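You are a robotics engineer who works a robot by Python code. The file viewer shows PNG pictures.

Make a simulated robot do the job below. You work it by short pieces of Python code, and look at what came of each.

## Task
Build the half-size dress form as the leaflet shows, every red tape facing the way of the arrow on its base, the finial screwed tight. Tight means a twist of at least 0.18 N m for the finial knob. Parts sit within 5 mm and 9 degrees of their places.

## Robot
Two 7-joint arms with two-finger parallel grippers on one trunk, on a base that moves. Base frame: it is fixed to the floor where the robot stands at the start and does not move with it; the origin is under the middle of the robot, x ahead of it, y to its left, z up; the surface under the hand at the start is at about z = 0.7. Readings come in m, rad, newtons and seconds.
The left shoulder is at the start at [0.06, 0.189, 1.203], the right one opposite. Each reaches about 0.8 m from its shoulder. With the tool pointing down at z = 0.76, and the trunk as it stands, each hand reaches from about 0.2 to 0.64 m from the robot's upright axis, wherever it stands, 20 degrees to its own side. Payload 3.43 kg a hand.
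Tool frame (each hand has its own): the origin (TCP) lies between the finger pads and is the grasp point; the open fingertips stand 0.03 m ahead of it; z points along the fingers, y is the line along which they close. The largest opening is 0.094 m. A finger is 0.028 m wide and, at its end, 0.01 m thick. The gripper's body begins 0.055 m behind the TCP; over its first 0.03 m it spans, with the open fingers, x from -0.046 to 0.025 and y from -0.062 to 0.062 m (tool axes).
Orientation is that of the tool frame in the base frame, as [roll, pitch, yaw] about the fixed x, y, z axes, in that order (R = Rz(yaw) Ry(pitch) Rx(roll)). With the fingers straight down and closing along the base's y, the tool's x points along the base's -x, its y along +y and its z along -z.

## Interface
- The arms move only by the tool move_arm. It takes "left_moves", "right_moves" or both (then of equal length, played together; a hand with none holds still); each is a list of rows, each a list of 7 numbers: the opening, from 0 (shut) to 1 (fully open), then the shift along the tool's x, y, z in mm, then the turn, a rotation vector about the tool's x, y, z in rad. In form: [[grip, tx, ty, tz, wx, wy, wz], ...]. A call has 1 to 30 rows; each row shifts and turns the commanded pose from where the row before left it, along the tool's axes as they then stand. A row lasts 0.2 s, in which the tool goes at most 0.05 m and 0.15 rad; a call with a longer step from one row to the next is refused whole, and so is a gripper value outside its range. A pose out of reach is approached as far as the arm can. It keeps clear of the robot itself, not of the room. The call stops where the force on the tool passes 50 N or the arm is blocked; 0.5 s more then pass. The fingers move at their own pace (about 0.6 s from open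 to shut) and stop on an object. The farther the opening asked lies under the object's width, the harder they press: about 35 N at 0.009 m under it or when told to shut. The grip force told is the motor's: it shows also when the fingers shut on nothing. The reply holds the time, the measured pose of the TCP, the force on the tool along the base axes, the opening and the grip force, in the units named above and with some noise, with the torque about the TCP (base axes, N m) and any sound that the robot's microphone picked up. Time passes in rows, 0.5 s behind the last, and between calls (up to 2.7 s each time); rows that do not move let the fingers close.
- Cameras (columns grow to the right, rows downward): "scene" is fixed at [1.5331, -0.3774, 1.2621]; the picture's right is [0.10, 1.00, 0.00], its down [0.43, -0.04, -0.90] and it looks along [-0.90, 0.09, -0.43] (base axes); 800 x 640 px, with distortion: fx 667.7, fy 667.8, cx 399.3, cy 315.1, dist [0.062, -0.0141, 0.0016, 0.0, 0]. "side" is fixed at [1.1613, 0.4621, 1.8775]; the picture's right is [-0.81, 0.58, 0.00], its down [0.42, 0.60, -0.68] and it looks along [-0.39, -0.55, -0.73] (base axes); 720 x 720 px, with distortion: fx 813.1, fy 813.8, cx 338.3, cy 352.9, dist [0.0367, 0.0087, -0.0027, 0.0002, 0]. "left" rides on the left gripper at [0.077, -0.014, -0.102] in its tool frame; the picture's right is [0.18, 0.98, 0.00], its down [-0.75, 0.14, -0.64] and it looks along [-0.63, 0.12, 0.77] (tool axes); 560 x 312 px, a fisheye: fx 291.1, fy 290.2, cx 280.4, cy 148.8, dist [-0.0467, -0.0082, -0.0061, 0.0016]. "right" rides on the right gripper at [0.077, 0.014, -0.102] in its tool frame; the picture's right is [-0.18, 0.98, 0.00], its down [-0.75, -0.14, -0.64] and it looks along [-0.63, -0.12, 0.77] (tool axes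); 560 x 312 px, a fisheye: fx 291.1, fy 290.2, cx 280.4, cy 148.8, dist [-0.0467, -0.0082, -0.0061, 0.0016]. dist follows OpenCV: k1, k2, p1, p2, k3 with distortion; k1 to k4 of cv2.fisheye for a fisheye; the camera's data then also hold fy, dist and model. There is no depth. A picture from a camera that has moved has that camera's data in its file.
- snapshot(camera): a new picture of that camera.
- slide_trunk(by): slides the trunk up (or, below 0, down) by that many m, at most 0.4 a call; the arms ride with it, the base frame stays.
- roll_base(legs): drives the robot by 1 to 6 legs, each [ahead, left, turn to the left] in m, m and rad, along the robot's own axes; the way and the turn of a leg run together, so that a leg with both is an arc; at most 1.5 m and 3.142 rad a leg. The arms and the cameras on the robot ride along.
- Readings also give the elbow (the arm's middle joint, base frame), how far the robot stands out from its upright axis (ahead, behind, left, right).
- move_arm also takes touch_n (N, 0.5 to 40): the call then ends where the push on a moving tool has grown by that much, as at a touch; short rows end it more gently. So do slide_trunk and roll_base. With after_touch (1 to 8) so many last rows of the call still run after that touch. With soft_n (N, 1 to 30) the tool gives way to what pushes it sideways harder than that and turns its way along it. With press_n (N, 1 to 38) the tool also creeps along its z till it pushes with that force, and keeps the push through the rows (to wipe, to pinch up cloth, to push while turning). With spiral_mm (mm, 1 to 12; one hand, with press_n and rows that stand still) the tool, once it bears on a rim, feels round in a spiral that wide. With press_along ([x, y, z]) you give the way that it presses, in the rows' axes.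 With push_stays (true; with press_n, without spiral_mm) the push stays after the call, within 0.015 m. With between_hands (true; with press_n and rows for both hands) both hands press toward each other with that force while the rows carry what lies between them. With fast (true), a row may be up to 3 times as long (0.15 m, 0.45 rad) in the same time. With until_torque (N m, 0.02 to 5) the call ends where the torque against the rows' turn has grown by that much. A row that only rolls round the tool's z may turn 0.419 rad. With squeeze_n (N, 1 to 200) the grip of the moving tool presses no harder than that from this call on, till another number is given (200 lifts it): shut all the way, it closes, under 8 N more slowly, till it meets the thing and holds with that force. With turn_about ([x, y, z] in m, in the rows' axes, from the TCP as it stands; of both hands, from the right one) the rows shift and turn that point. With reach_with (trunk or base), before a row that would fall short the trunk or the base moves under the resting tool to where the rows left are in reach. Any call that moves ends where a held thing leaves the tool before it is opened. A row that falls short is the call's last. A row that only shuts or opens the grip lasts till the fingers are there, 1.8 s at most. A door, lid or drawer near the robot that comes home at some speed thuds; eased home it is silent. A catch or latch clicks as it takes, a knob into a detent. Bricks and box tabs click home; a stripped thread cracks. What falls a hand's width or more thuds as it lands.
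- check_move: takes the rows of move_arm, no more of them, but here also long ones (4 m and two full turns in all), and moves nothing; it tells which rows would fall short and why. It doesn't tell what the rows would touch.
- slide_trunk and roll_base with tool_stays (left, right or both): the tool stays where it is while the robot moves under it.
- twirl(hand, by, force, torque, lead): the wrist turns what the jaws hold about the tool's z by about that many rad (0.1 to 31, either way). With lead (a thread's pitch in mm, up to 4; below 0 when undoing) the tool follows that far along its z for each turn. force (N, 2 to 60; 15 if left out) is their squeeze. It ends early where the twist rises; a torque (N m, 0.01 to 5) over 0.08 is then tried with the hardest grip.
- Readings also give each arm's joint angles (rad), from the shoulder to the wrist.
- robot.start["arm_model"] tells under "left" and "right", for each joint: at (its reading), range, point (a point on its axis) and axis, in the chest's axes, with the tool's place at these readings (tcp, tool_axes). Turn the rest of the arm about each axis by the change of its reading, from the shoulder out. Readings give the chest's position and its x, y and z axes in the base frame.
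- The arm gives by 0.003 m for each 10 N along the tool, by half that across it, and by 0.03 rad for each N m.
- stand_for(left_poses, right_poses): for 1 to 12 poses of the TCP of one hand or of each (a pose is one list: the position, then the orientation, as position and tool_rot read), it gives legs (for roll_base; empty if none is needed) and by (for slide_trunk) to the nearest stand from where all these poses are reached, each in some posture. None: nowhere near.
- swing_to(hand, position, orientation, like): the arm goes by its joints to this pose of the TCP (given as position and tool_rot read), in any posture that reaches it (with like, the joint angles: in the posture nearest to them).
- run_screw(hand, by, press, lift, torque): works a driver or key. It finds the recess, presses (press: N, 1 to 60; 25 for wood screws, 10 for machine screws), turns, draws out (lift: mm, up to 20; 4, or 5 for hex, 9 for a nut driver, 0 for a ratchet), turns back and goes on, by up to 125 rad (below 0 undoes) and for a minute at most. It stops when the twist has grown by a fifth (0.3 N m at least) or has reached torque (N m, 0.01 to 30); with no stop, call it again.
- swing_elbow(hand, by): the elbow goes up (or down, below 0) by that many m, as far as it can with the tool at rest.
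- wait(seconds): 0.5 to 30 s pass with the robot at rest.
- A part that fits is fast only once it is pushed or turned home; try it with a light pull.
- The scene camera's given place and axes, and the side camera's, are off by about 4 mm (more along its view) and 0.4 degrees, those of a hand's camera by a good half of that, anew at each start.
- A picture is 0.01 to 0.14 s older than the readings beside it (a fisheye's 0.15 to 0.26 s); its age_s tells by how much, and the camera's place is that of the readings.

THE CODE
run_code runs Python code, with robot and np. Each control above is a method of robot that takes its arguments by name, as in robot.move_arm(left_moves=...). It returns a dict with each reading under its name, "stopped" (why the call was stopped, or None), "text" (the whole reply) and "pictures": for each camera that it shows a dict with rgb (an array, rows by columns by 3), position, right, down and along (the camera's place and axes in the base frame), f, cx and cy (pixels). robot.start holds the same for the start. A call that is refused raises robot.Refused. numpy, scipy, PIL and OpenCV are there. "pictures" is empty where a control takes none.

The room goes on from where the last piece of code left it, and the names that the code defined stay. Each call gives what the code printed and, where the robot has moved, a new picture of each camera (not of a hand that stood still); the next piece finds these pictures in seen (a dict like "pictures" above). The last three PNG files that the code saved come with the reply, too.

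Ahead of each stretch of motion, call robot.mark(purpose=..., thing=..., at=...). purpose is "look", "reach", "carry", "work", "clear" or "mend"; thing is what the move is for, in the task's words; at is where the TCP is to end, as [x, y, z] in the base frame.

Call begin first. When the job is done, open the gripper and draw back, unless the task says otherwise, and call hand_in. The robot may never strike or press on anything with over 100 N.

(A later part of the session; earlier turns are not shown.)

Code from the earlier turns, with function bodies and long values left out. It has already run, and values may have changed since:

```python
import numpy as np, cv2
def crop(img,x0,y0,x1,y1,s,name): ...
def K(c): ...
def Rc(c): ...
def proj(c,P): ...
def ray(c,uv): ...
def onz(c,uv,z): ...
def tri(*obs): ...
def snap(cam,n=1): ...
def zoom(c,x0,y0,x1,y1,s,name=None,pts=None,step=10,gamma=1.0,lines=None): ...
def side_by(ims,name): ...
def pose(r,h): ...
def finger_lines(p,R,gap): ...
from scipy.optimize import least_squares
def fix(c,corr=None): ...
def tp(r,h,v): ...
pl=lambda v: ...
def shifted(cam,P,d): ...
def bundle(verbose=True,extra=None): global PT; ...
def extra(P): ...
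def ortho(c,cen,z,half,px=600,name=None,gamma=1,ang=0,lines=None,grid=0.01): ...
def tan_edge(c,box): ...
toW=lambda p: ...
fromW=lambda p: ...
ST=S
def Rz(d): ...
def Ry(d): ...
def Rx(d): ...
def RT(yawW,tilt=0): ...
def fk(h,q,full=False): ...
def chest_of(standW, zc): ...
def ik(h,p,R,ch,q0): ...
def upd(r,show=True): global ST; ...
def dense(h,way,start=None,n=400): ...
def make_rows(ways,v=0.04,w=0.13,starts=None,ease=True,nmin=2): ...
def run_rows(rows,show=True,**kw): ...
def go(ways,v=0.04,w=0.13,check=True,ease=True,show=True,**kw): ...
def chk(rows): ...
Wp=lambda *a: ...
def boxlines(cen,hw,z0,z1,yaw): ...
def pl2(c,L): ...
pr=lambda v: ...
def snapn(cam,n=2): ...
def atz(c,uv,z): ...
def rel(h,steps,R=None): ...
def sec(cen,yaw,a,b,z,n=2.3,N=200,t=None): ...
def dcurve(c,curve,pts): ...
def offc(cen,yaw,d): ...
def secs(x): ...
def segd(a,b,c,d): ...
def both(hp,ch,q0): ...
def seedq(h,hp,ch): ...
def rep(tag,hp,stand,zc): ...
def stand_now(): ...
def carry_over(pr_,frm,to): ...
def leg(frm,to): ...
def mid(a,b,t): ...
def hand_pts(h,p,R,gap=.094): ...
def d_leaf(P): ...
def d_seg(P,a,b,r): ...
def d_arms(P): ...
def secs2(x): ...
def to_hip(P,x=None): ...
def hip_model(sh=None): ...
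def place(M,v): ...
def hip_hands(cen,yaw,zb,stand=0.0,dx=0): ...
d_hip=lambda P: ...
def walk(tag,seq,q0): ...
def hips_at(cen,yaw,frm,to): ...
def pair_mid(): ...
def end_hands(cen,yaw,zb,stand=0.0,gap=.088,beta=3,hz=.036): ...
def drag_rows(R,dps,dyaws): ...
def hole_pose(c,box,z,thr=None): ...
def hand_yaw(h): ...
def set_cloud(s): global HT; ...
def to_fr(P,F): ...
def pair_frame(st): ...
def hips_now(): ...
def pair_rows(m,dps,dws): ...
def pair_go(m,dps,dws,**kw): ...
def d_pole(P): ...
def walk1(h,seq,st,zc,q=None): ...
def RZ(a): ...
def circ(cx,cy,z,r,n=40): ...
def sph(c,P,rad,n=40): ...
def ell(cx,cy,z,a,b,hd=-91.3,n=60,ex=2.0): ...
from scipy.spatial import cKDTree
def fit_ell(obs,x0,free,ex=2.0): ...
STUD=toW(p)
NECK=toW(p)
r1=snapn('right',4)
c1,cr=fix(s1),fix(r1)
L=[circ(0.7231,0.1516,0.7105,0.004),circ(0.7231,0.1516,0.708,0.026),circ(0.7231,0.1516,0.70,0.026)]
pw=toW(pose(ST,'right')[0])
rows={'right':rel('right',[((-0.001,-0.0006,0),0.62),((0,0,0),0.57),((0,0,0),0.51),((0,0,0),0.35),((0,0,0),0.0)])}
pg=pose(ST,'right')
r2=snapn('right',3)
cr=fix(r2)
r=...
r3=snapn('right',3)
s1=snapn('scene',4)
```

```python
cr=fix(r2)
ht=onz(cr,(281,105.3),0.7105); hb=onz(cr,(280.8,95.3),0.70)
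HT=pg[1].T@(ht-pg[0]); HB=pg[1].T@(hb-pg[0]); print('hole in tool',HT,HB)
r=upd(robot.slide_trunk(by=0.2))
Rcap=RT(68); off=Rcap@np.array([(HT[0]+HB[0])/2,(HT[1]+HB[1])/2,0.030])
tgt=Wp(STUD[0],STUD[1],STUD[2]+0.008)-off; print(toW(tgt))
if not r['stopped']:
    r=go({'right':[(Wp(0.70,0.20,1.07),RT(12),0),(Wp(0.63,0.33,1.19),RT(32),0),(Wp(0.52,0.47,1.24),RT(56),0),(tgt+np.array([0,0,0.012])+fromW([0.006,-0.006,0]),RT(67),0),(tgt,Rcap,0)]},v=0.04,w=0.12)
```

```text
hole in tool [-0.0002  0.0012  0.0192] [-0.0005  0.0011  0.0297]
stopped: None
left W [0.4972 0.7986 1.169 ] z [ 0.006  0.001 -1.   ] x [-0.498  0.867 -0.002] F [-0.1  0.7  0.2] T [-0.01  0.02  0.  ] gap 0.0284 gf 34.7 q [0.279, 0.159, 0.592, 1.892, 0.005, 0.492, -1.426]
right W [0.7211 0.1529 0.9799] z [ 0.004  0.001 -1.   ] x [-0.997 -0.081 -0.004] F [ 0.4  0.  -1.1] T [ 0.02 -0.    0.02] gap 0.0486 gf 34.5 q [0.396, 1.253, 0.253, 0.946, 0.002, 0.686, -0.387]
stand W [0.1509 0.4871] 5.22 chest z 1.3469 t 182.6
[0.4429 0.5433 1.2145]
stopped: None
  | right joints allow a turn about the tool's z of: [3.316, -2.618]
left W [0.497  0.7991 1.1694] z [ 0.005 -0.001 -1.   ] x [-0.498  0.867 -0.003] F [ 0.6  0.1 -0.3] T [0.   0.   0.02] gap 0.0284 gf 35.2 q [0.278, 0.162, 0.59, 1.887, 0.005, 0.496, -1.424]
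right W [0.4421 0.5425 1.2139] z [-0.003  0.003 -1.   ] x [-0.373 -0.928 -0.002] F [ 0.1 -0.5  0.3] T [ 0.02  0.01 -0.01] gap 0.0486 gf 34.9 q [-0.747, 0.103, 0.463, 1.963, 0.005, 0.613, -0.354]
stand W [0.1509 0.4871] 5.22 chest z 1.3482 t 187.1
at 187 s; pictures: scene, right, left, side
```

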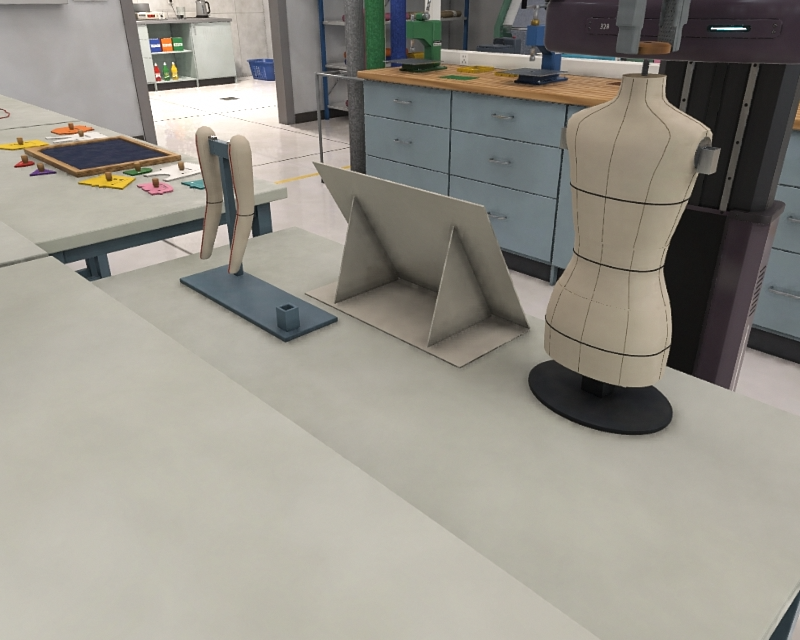

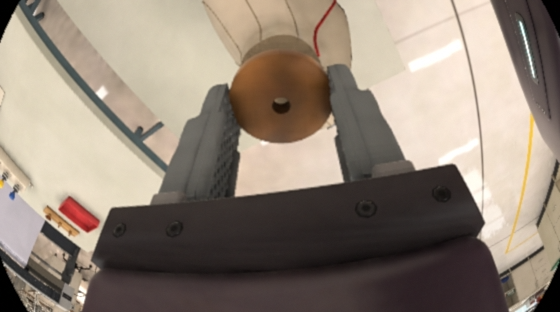

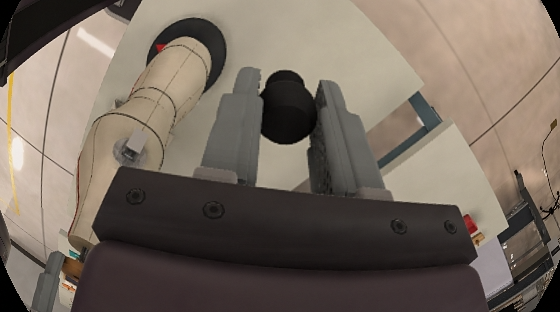

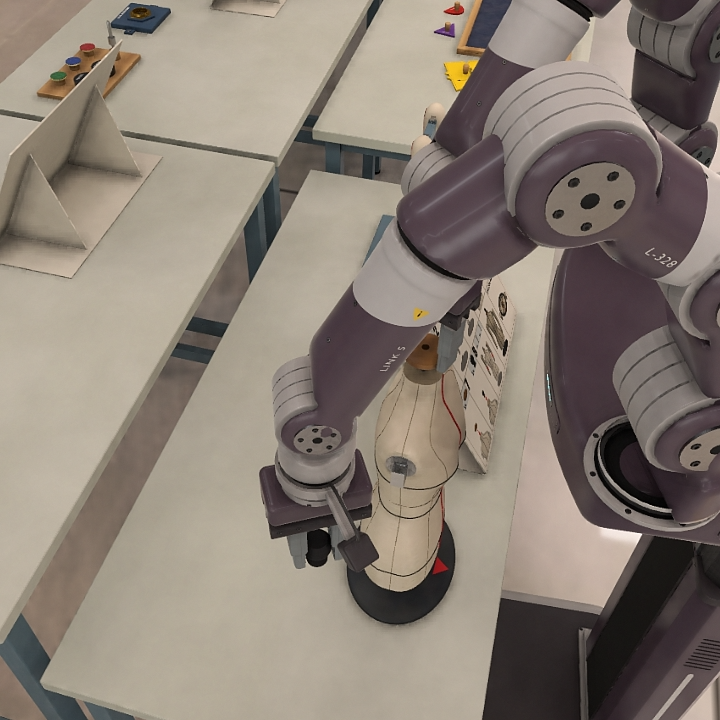

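```python
s1=snapn('scene',5); s2=snapn('side',5); r1=snapn('right',4)
c1,c2,cr=fix(s1),fix(s2),fix(r1)
p,R=pose(ST,'right'); print('hole top',toW(p+R@HT),'bottom',toW(p+R@HB))
zt=(p+R@HT)[2]; zb=(p+R@HB)[2]
L=[circ(*NECK,0.0245),circ(*STUD,0.004),circ(STUD[0],STUD[1],zt,0.0045),circ(STUD[0],STUD[1],zb,0.026)]
side_by([zoom(c1,610,20,685,95,8,lines=[proj(c1,l) for l in L]),zoom(c2,390,320,465,395,8,lines=[proj(c2,l) for l in L]),zoom(cr,220,20,340,150,5,lines=[proj(cr,l) for l in L])],'a.png')
```

```text
hole top [0.441  0.5432 1.1947] bottom [0.4412 0.5434 1.1842]
at 187 s; pictures: a.png
```

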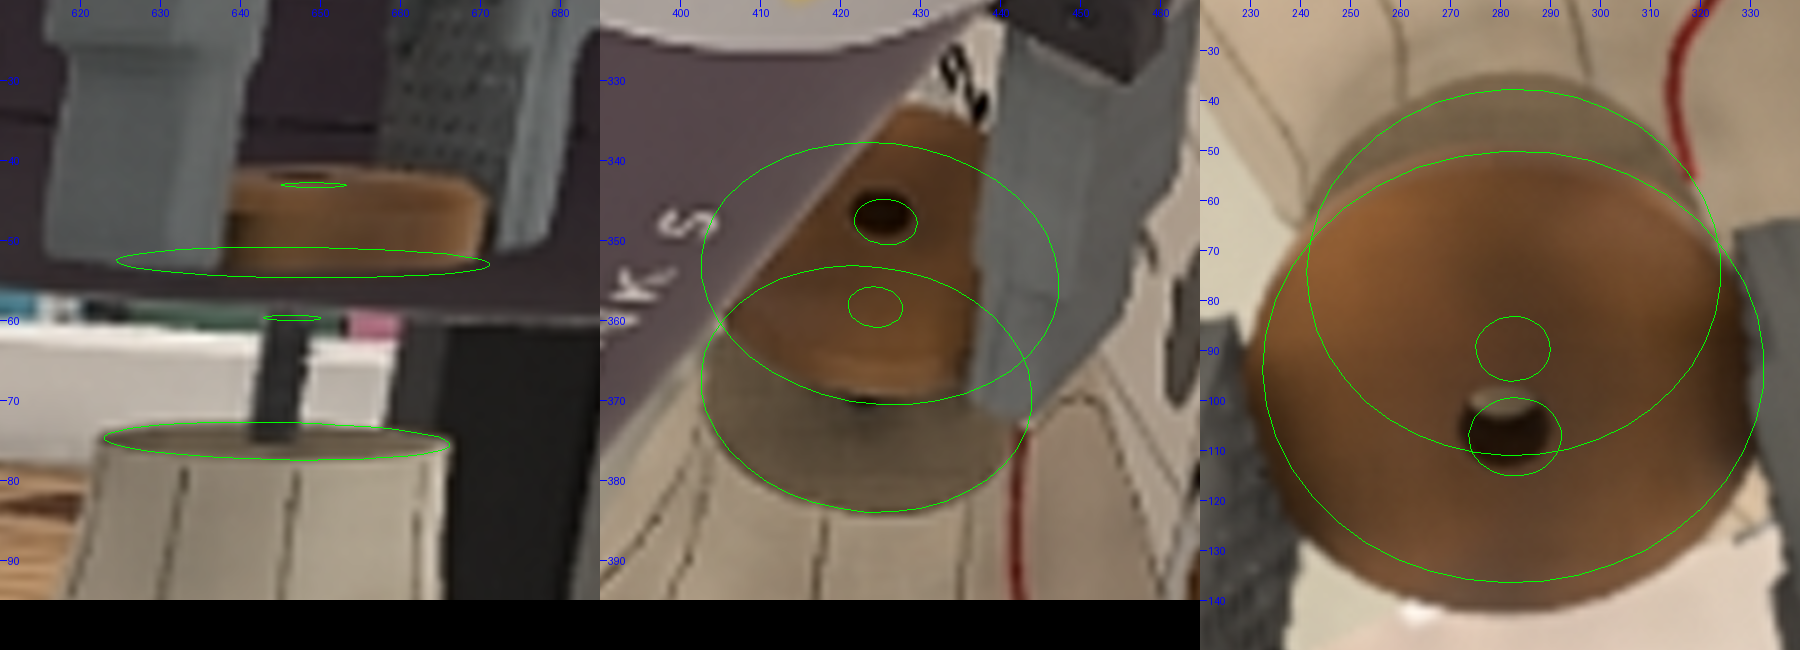

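```python
p_,e=tri((cr,(281,105.3)),(c1,(647.3,41.8)),(c2,(425.2,346.6))); print(toW(p_),e)
robot.mark(purpose='carry',thing='neck cap',at=Wp(0.4425,0.5435,1.189).tolist())
rows={'right':rel('right',[((0.0003,0.0006,-0.002),0)]*2+[((0,0,-0.002),0)]*12)}
r=run_rows(rows,touch_n=4)
r1=snapn('right',3); s1=snapn('scene',4)
side_by([zoom(s1,610,30,685,105,8),zoom(r1,220,20,340,150,5)],'a.png')
```

```text
[0.4425 0.5422 1.1955] [0.0006, 0.0008, 0.0008]
stopped: stopped in row 14 (right hand): the force on the tool changed by as much as was asked; the commanded pose now lies on the row's line, as far along as the tool got
  | right joints allow a turn about the tool's z of: [3.316, -2.618]
  | stopped in row 14 (right hand): the force on the tool changed by as much as was asked; the commanded pose now lies on the row's line, as far along as the tool got
left W [0.4972 0.7992 1.1693] z [ 0.005 -0.001 -1.   ] x [-0.498  0.867 -0.003] F [ 0.1  0.1 -0.5] T [-0.02 -0.01 -0.04] gap 0.0284 gf 34.6 q [0.278, 0.162, 0.59, 1.887, 0.005, 0.496, -1.424]
right W [0.4432 0.5453 1.1894] z [-0.003  0.003 -1.   ] x [-0.373 -0.928 -0.002] F [-0.2  1.3  0. ] T [-0.03 -0.02  0.03] gap 0.0486 gf 34.3 q [-0.75, 0.155, 0.501, 1.948, 0.005, 0.536, -0.351]
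stand W [0.1509 0.4871] 5.22 chest z 1.3482 t 190.7
at 191 s; pictures: scene, right, side, a.png
```

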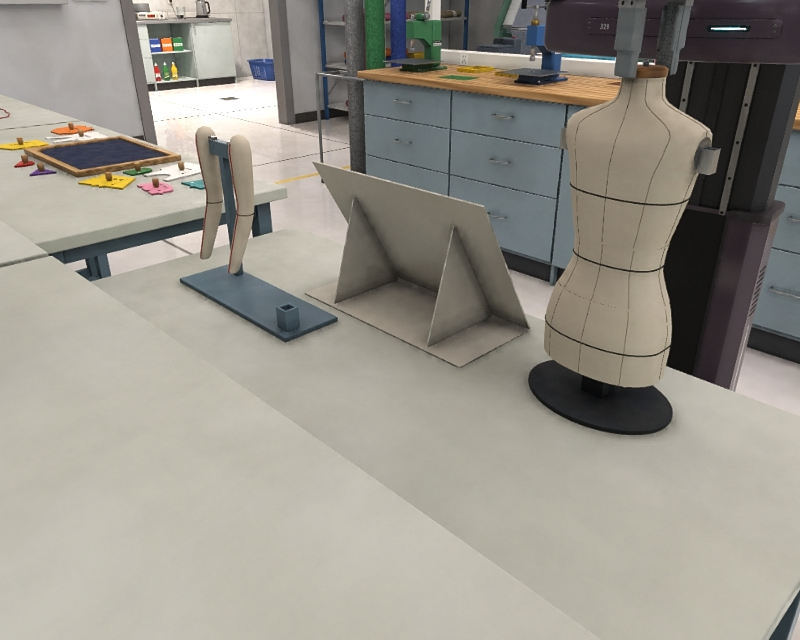

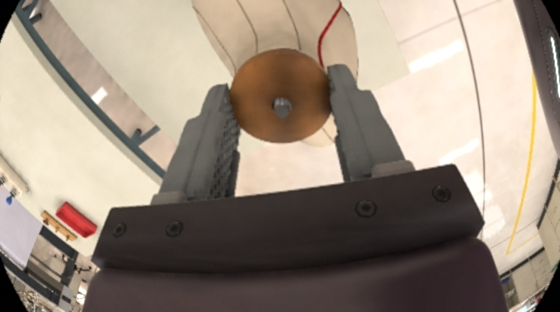

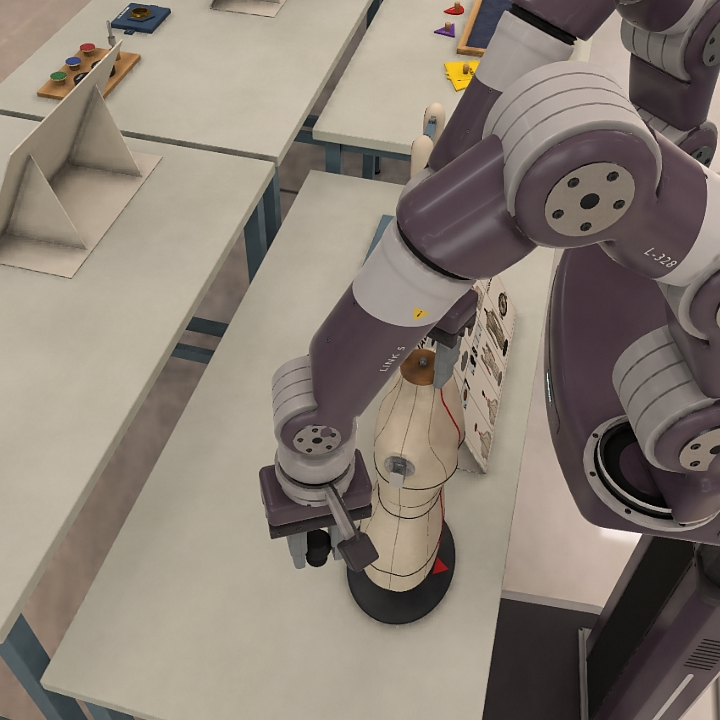

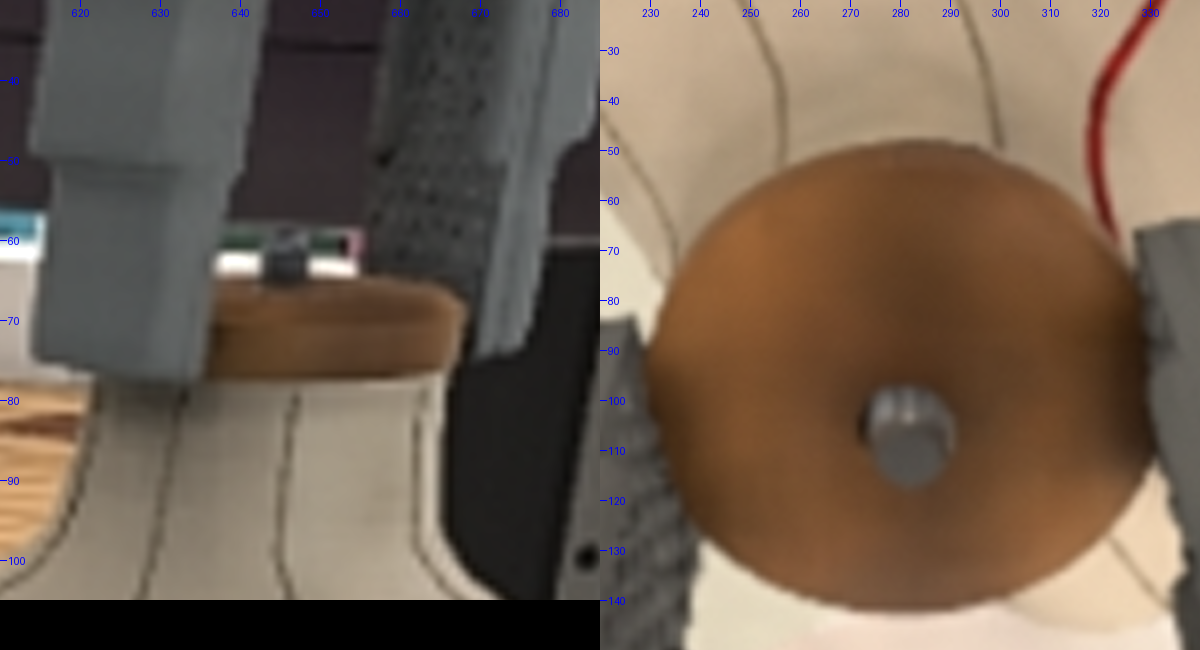

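```python
robot.mark(purpose='clear',thing='neck cap',at=Wp(0.537,0.11,1.2).tolist())
rows={'right':rel('right',[((0,0,0),0.70),((0,0,0.008),0.70),((0,0,0.018),0.70),((0,0,0.014),0.70)])}
r=run_rows(rows,show=False); print(r['stopped'],toW(pose(ST,'right')[0]))
if not r['stopped']:
    robot.mark(purpose='carry',thing='finial',at=Wp(STUD[0],STUD[1],1.228).tolist())
    RF=RT(-35)
    r=go({'right':[(Wp(0.49,0.44,1.24),RT(40),0.70),(Wp(0.53,0.30,1.23),RT(0),0.70),(Wp(0.54,0.19,1.215),RT(-35),0.70),(Wp(0.537,0.125,1.203),RT(-52),0.70),(Wp(0.537,0.11,1.2),RT(-55),0.70)],
          'left':[(Wp(0.49,0.775,1.20),RT(-58),0),(Wp(0.47,0.70,1.24),RT(-50),0),(Wp(0.452,0.61,1.25),RT(-41),0),(Wp(0.4425,0.552,1.24),RT(-36),0),(Wp(STUD[0],STUD[1],1.228),RF,0)]},v=0.04,w=0.135)
s1=snapn('scene',5); s2=snapn('side',5); l1=snapn('left',4)
c1,c2,cl=fix(s1),fix(s2),fix(l1)
p,R=pose(ST,'left'); zb=p[2]-0.0427
L=[circ(*STUD,0.004),circ(STUD[0],STUD[1],zb,0.0108),circ(STUD[0],STUD[1],1.17,0.026)]
side_by([zoom(c1,610,10,685,85,8,gamma=0.6,lines=[proj(c1,l) for l in L]),zoom(c2,390,320,465,395,8,lines=[proj(c2,l) for l in L]),zoom(cl,220,20,340,150,5,gamma=0.6,lines=[proj(cl,l) for l in L])],'a.png')
```

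```text
None [0.4419 0.5448 1.2287]
stopped: None
  | left joints allow a turn about the tool's z of: [2.793, -2.967]
  | right joints allow a turn about the tool's z of: [2.618, -3.316]
left W [0.4437 0.5448 1.2289] z [-0.003 -0.005 -1.   ] x [-0.818  0.575  0.   ] F [ 0.5 -0.9 -0.3] T [-0.04  0.   -0.02] gap 0.0284 gf 34.7 q [-0.595, -0.012, 0.471, 2.082, 0.009, 0.602, -0.115]
right W [0.539  0.108  1.2028] z [ 0.003 -0.005 -1.   ] x [-0.577  0.817 -0.006] F [0.1 1.1 0.1] T [-0.04  0.02  0.03] gap 0.0655 gf 0.1 q [0.661, 0.237, 0.499, 1.74, -0.007, 0.661, 0.391]
stand W [0.1509 0.487 ] 5.22 chest z 1.3508 t 196.9
at 197 s; pictures: scene, right, left, side, a.png
```

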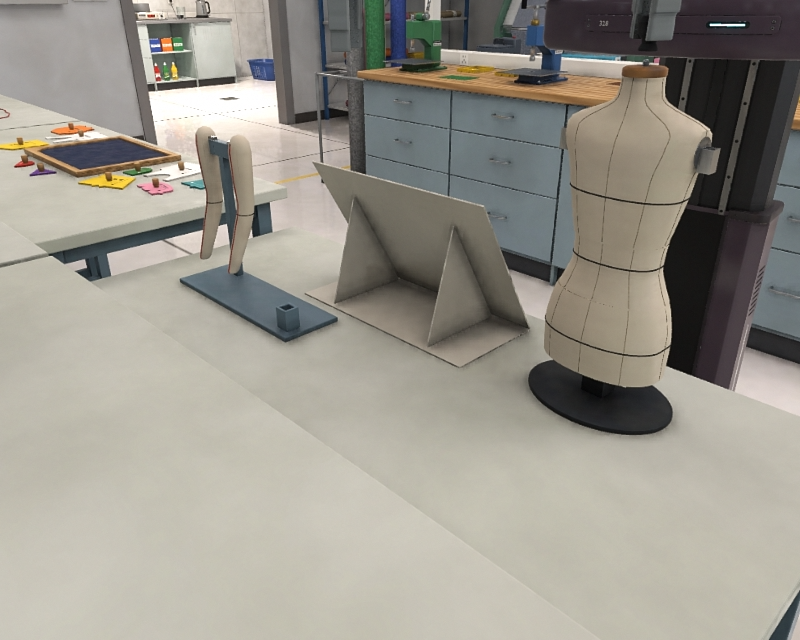

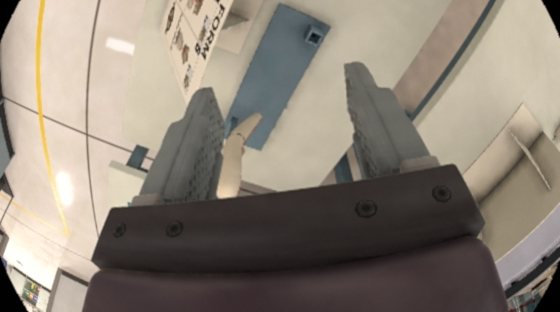

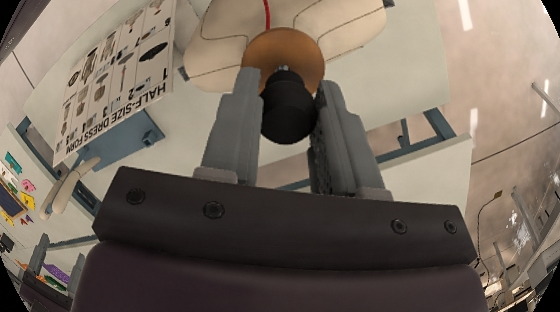

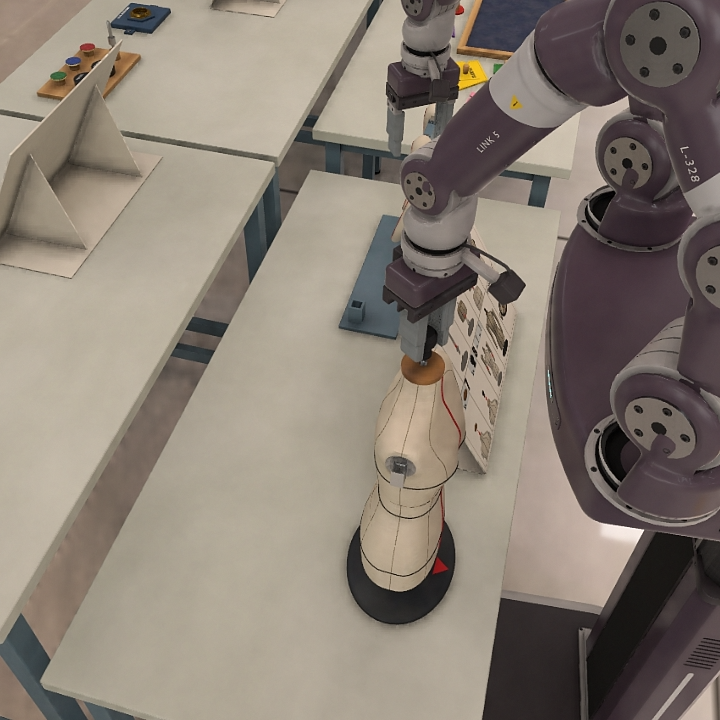

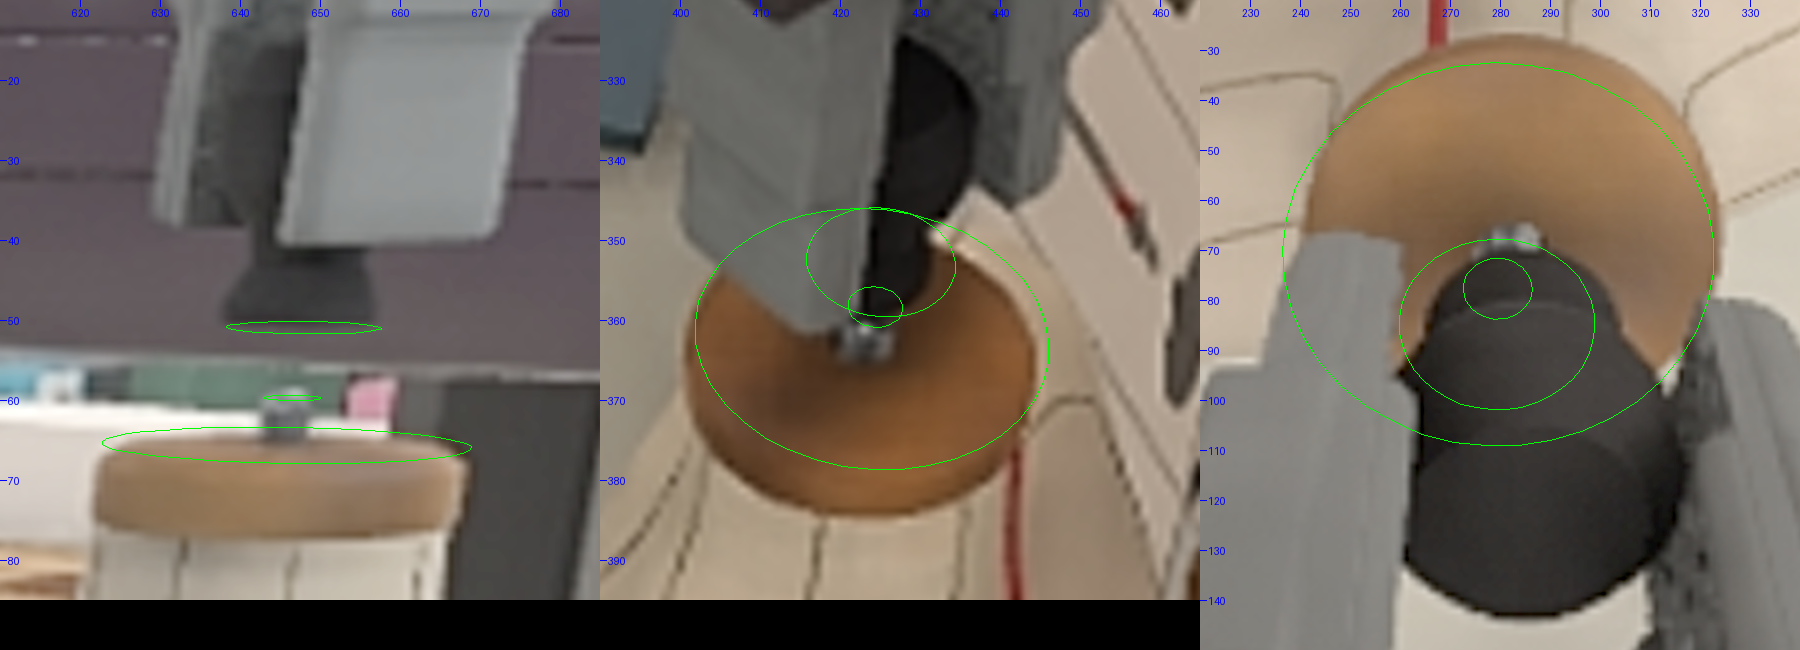

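```python
def fit_circ(obs,x0,free):
    x,f=fit_ell(obs,[x0[0],x0[1],x0[2],x0[3],x0[3],0,2.0],free); return x[:4],f
def fit_c(obs,x0,free):
    x0=np.array(x0,float)
    def res(v):
        x=x0.copy(); x[free]=v; E=circ(*x,n=800); out=[]
        for c,uv in obs:
            P=proj(c,E); d,i=cKDTree(P).query(uv); i=np.clip(i,1,len(P)-2); t=P[i+1]-P[i-1]; t/=np.linalg.norm(t,axis=1)[:,None]
            dd=np.array(uv)-P[i]; out+=list(dd[:,0]*t[:,1]-dd[:,1]*t[:,0])
        return np.array(out)
    o=least_squares(res,x0[free],x_scale=0.001,diff_step=1e-4); x=x0.copy(); x[free]=o.x
    return x,np.round(o.fun,1)
side_by([zoom(cl,232,20,332,110,10,gamma=0.6),zoom(c2,395,335,450,390,16,gamma=0.6)],'a.png')
print(toW(onz(cl,(282.3,71),1.170)),toW(onz(cl,(284.6,87),zb)),zb)
```

```text
[0.4413 0.5461 1.17  ] [0.444  0.5463 1.1862] 1.1862000000000001
at 197 s; pictures: a.png
```

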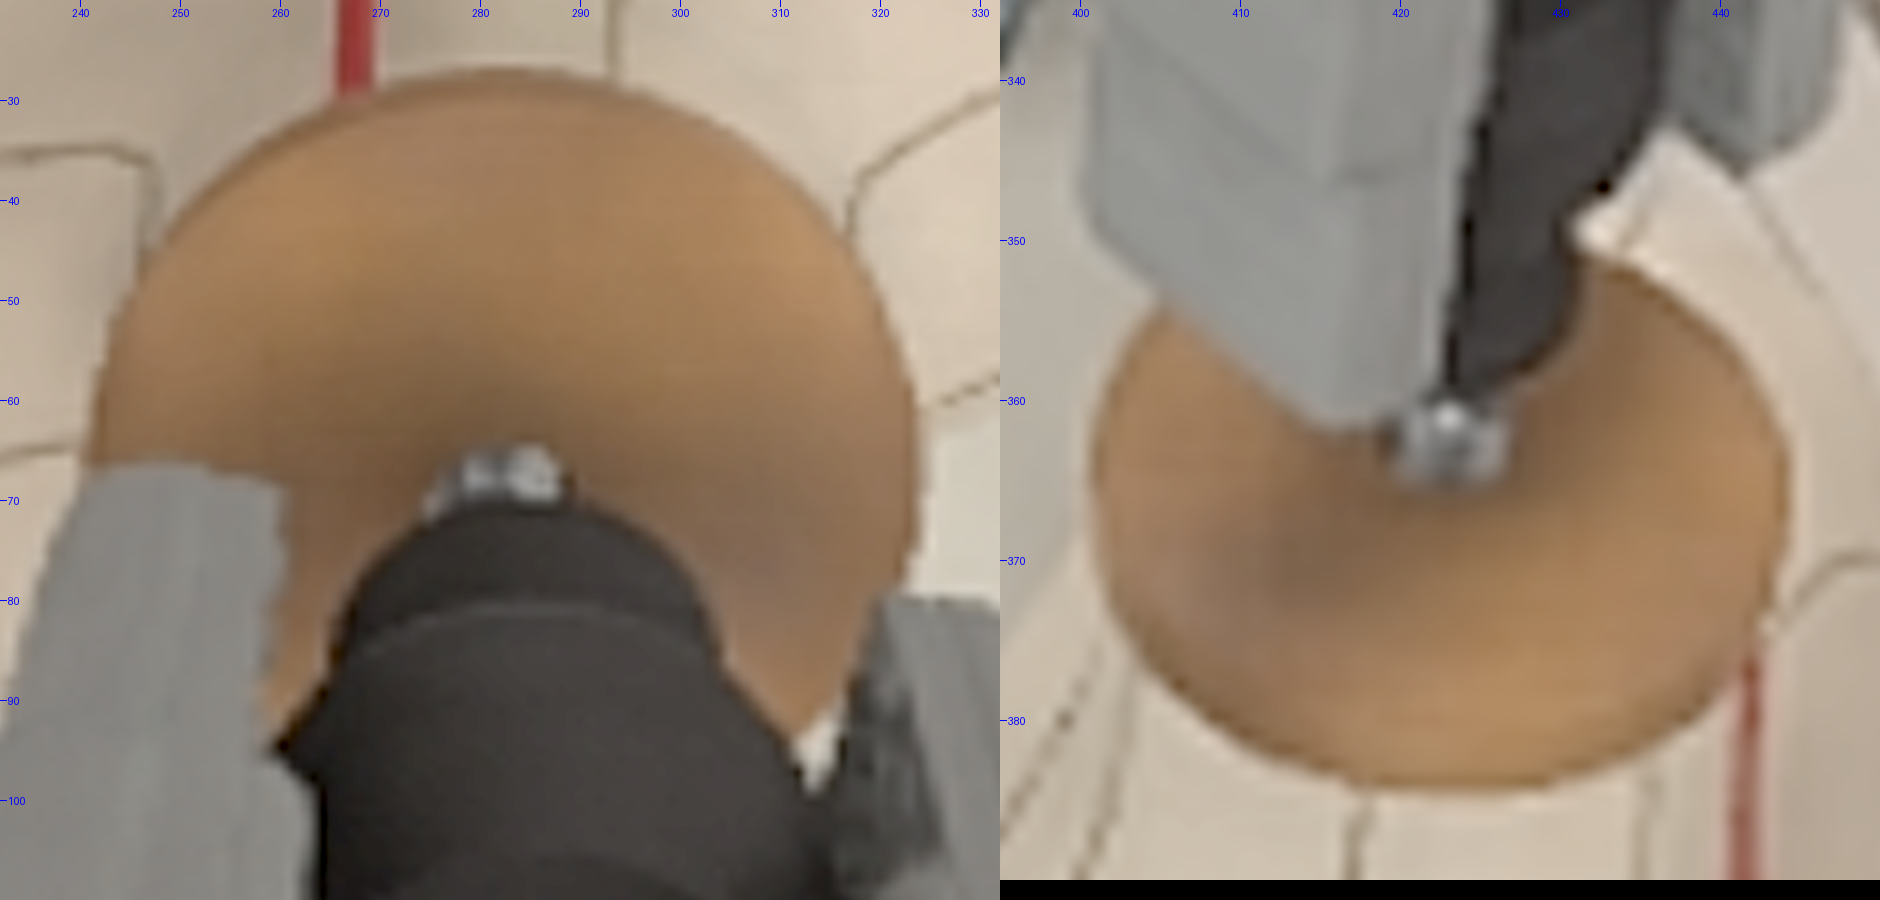

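```python
robot.mark(purpose='carry',thing='finial',at=Wp(0.4414,0.544,1.218).tolist())
rows={'left':rel('left',[((-0.0012,-0.0004,-0.002),0)]*2+[((0,0,-0.0015),0)]*9)}
r=run_rows(rows,touch_n=3)
s1=snapn('scene',5); s2=snapn('side',5); l1=snapn('left',4)
side_by([zoom(s1,610,10,685,85,8,gamma=0.6),zoom(s2,390,320,465,395,8,gamma=0.6),zoom(l1,220,20,340,150,5,gamma=0.6)],'a.png')
```

```text
stopped: stopped in row 9 (left hand): the force on the tool changed by as much as was asked; the commanded pose now lies on the row's line, as far along as the tool got
  | left joints allow a turn about the tool's z of: [2.793, -2.967]
  | stopped in row 9 (left hand): the force on the tool changed by as much as was asked; the commanded pose now lies on the row's line, as far along as the tool got
left W [0.4385 0.5448 1.2158] z [-0.005 -0.003 -1.   ] x [-0.818  0.575  0.002] F [ 0.5  0.3 -1.3] T [ 0.03  0.01 -0.01] gap 0.0284 gf 35.3 q [-0.607, 0.0, 0.496, 2.091, 0.009, 0.557, -0.105]
right W [0.5389 0.1078 1.2028] z [ 0.002 -0.004 -1.   ] x [-0.577  0.817 -0.004] F [0.2 0.4 0.3] T [0.   0.02 0.  ] gap 0.0655 gf 0.0 q [0.661, 0.237, 0.499, 1.74, -0.007, 0.661, 0.391]
stand W [0.1509 0.4871] 5.22 chest z 1.3508 t 199.3
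at 199 s; pictures: scene, left, side, a.png
```

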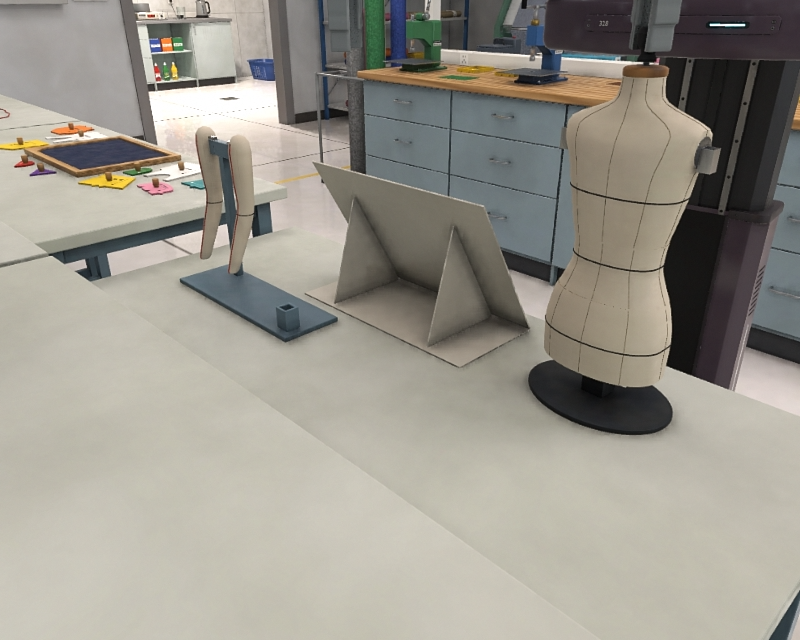

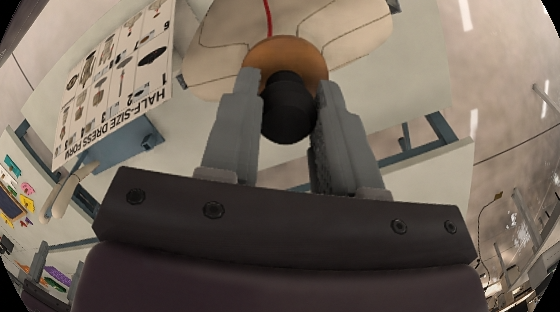

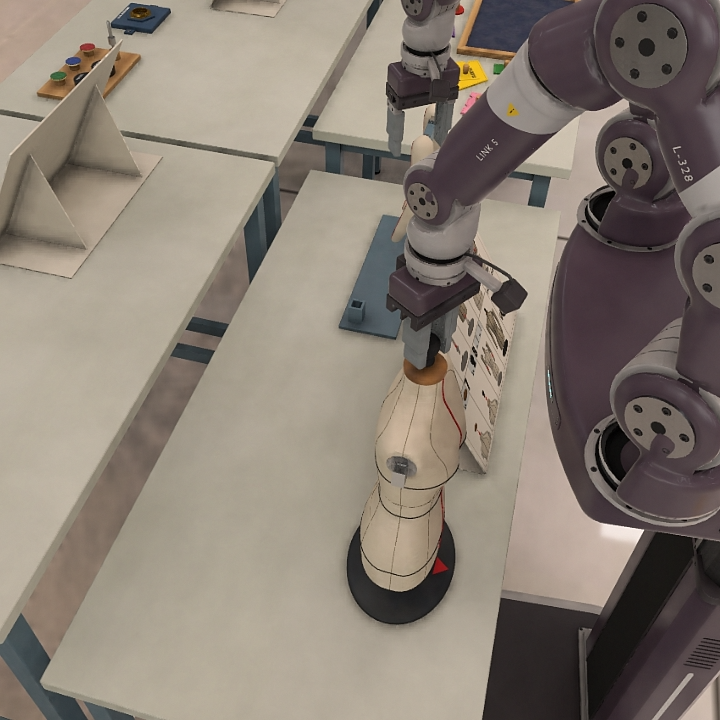

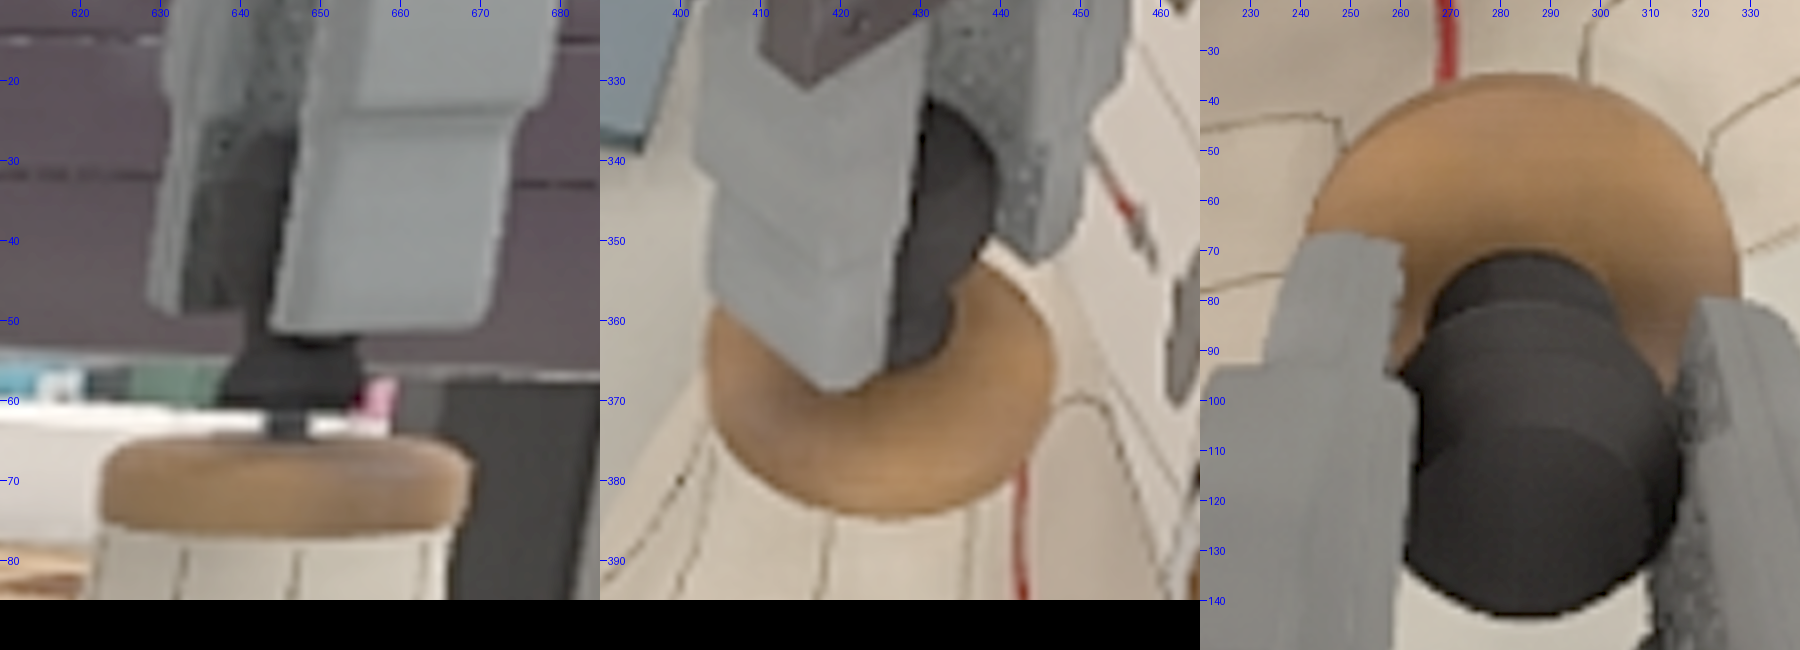

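```python
robot.mark(purpose='work',thing='finial',at=Wp(0.441,0.5445,1.2125).tolist())
rows=rel('left',[((0.0012,-0.0002,0),0)]*2)+[[0,0,0,0,0,0,w] for w in [0.12,0.22,0.28,0.28,0.28,0.28,0.28,0.28,0.28,0.2,0.1]]
r=run_rows({'left':rows},press_n=4,until_torque=0.15)
s1=snapn('scene',5); s2=snapn('side',5); l1=snapn('left',4)
side_by([zoom(s1,610,10,685,85,8,gamma=0.6),zoom(s2,390,320,465,395,8,gamma=0.6),zoom(l1,220,20,340,150,5,gamma=0.6)],'a.png')
```

```text
stopped: None
  | left joints allow a turn about the tool's z of: [0.175, -5.585]
left W [0.4408 0.5434 1.2161] z [-0.001  0.002 -1.   ] x [ 0.997 -0.072 -0.001] F [-0.2  0.3  5. ] T [0.18 0.14 0.02] gap 0.0284 gf 34.5 q [-0.609, 0.007, 0.499, 2.077, -0.002, 0.559, -2.693]
right W [0.5386 0.1077 1.2029] z [ 0.003 -0.005 -1.   ] x [-0.577  0.817 -0.006] F [ 0.3 -0.1  0.6] T [-0.01  0.03  0.01] gap 0.0655 gf 0.1 q [0.661, 0.237, 0.499, 1.74, -0.007, 0.661, 0.391]
stand W [0.1509 0.4871] 5.22 chest z 1.3509 t 202.3
at 202 s; pictures: scene, left, side, a.png
```

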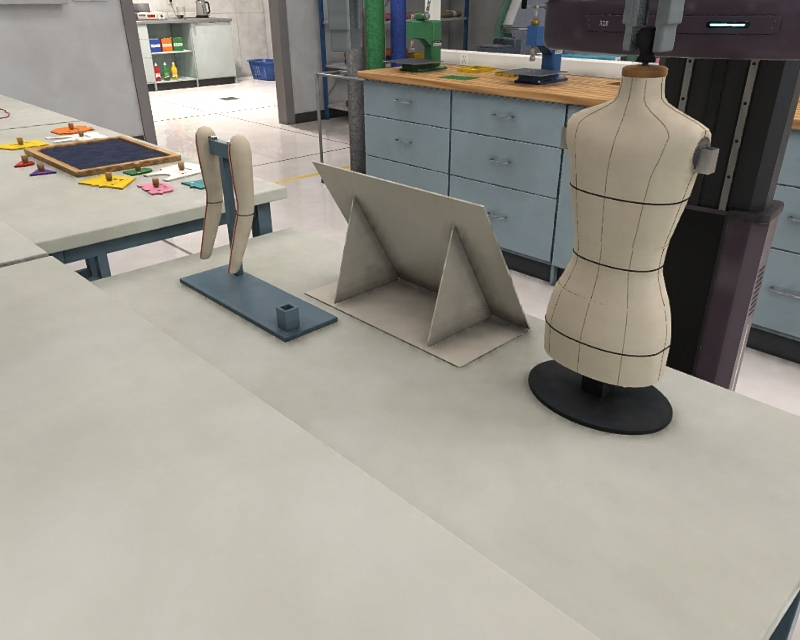

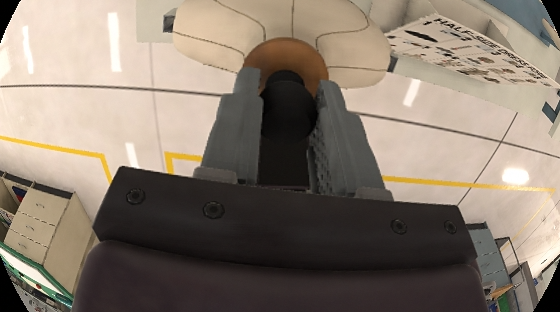

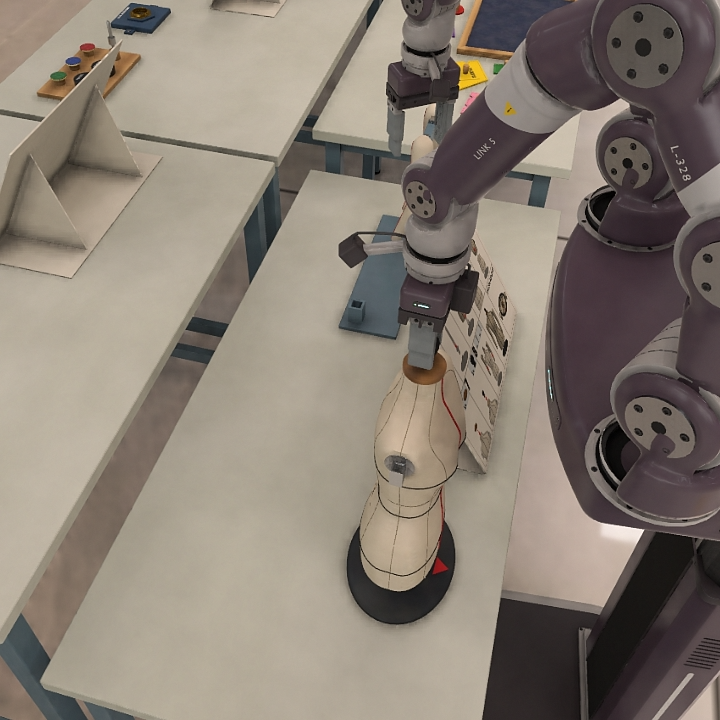

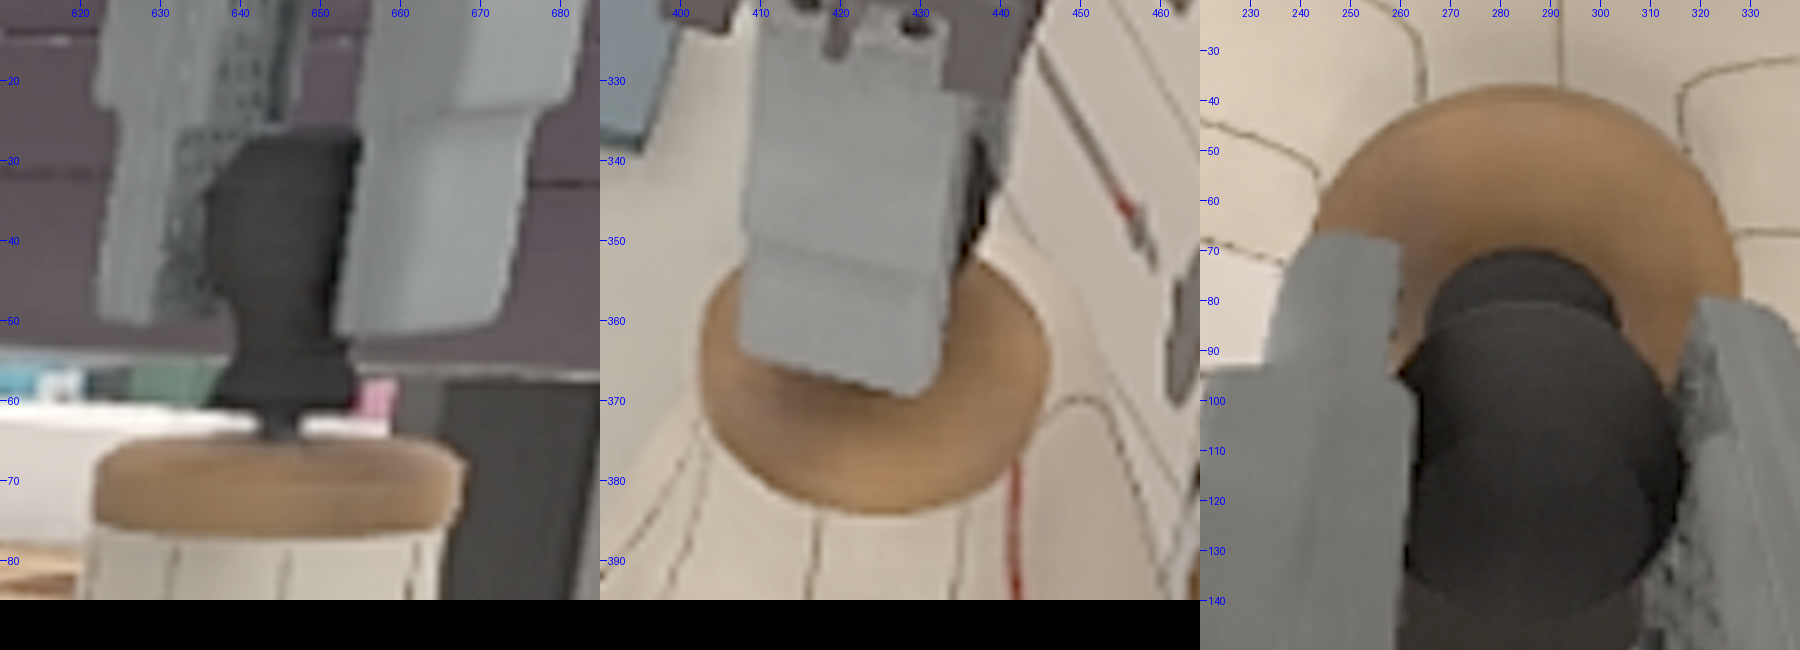

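```python
B0=(s1,s2)
r=upd(robot.twirl(hand='left',by=20,force=15,torque=0.26,lead=1.25))
s1=snapn('scene',5); s2=snapn('side',5); l1=snapn('left',4)
side_by([zoom(s1,610,10,685,85,8,gamma=0.6),zoom(s2,390,320,465,395,8,gamma=0.6),zoom(l1,220,20,340,150,5,gamma=0.6)],'a.png')
side_by([zoom(B0[1],335,490,475,635,5),zoom(s2,335,490,475,635,5)],'b.png')
```

```text
stopped: None
  | fingers rolled: 18.675
  | strokes: 7
left W [0.4423 0.5426 1.2128] z [-0.003  0.    -1.   ] x [ 0.996  0.09  -0.003] F [ 0.3 -0.4 -0.3] T [ 0.01  0.02 -0.03] gap 0.0447 gf 0.1 q [-0.607, 0.002, 0.525, 2.061, 0.003, 0.553, -2.541]
right W [0.5389 0.1078 1.2028] z [ 0.002 -0.004 -1.   ] x [-0.577  0.817 -0.004] F [-1.   0.4  0. ] T [ 0.01 -0.03  0.02] gap 0.0655 gf 0.0 q [0.661, 0.237, 0.499, 1.74, -0.007, 0.661, 0.391]
stand W [0.1509 0.4871] 5.22 chest z 1.3508 t 267.7
at 268 s; pictures: scene, left, side, a.png, b.png
```

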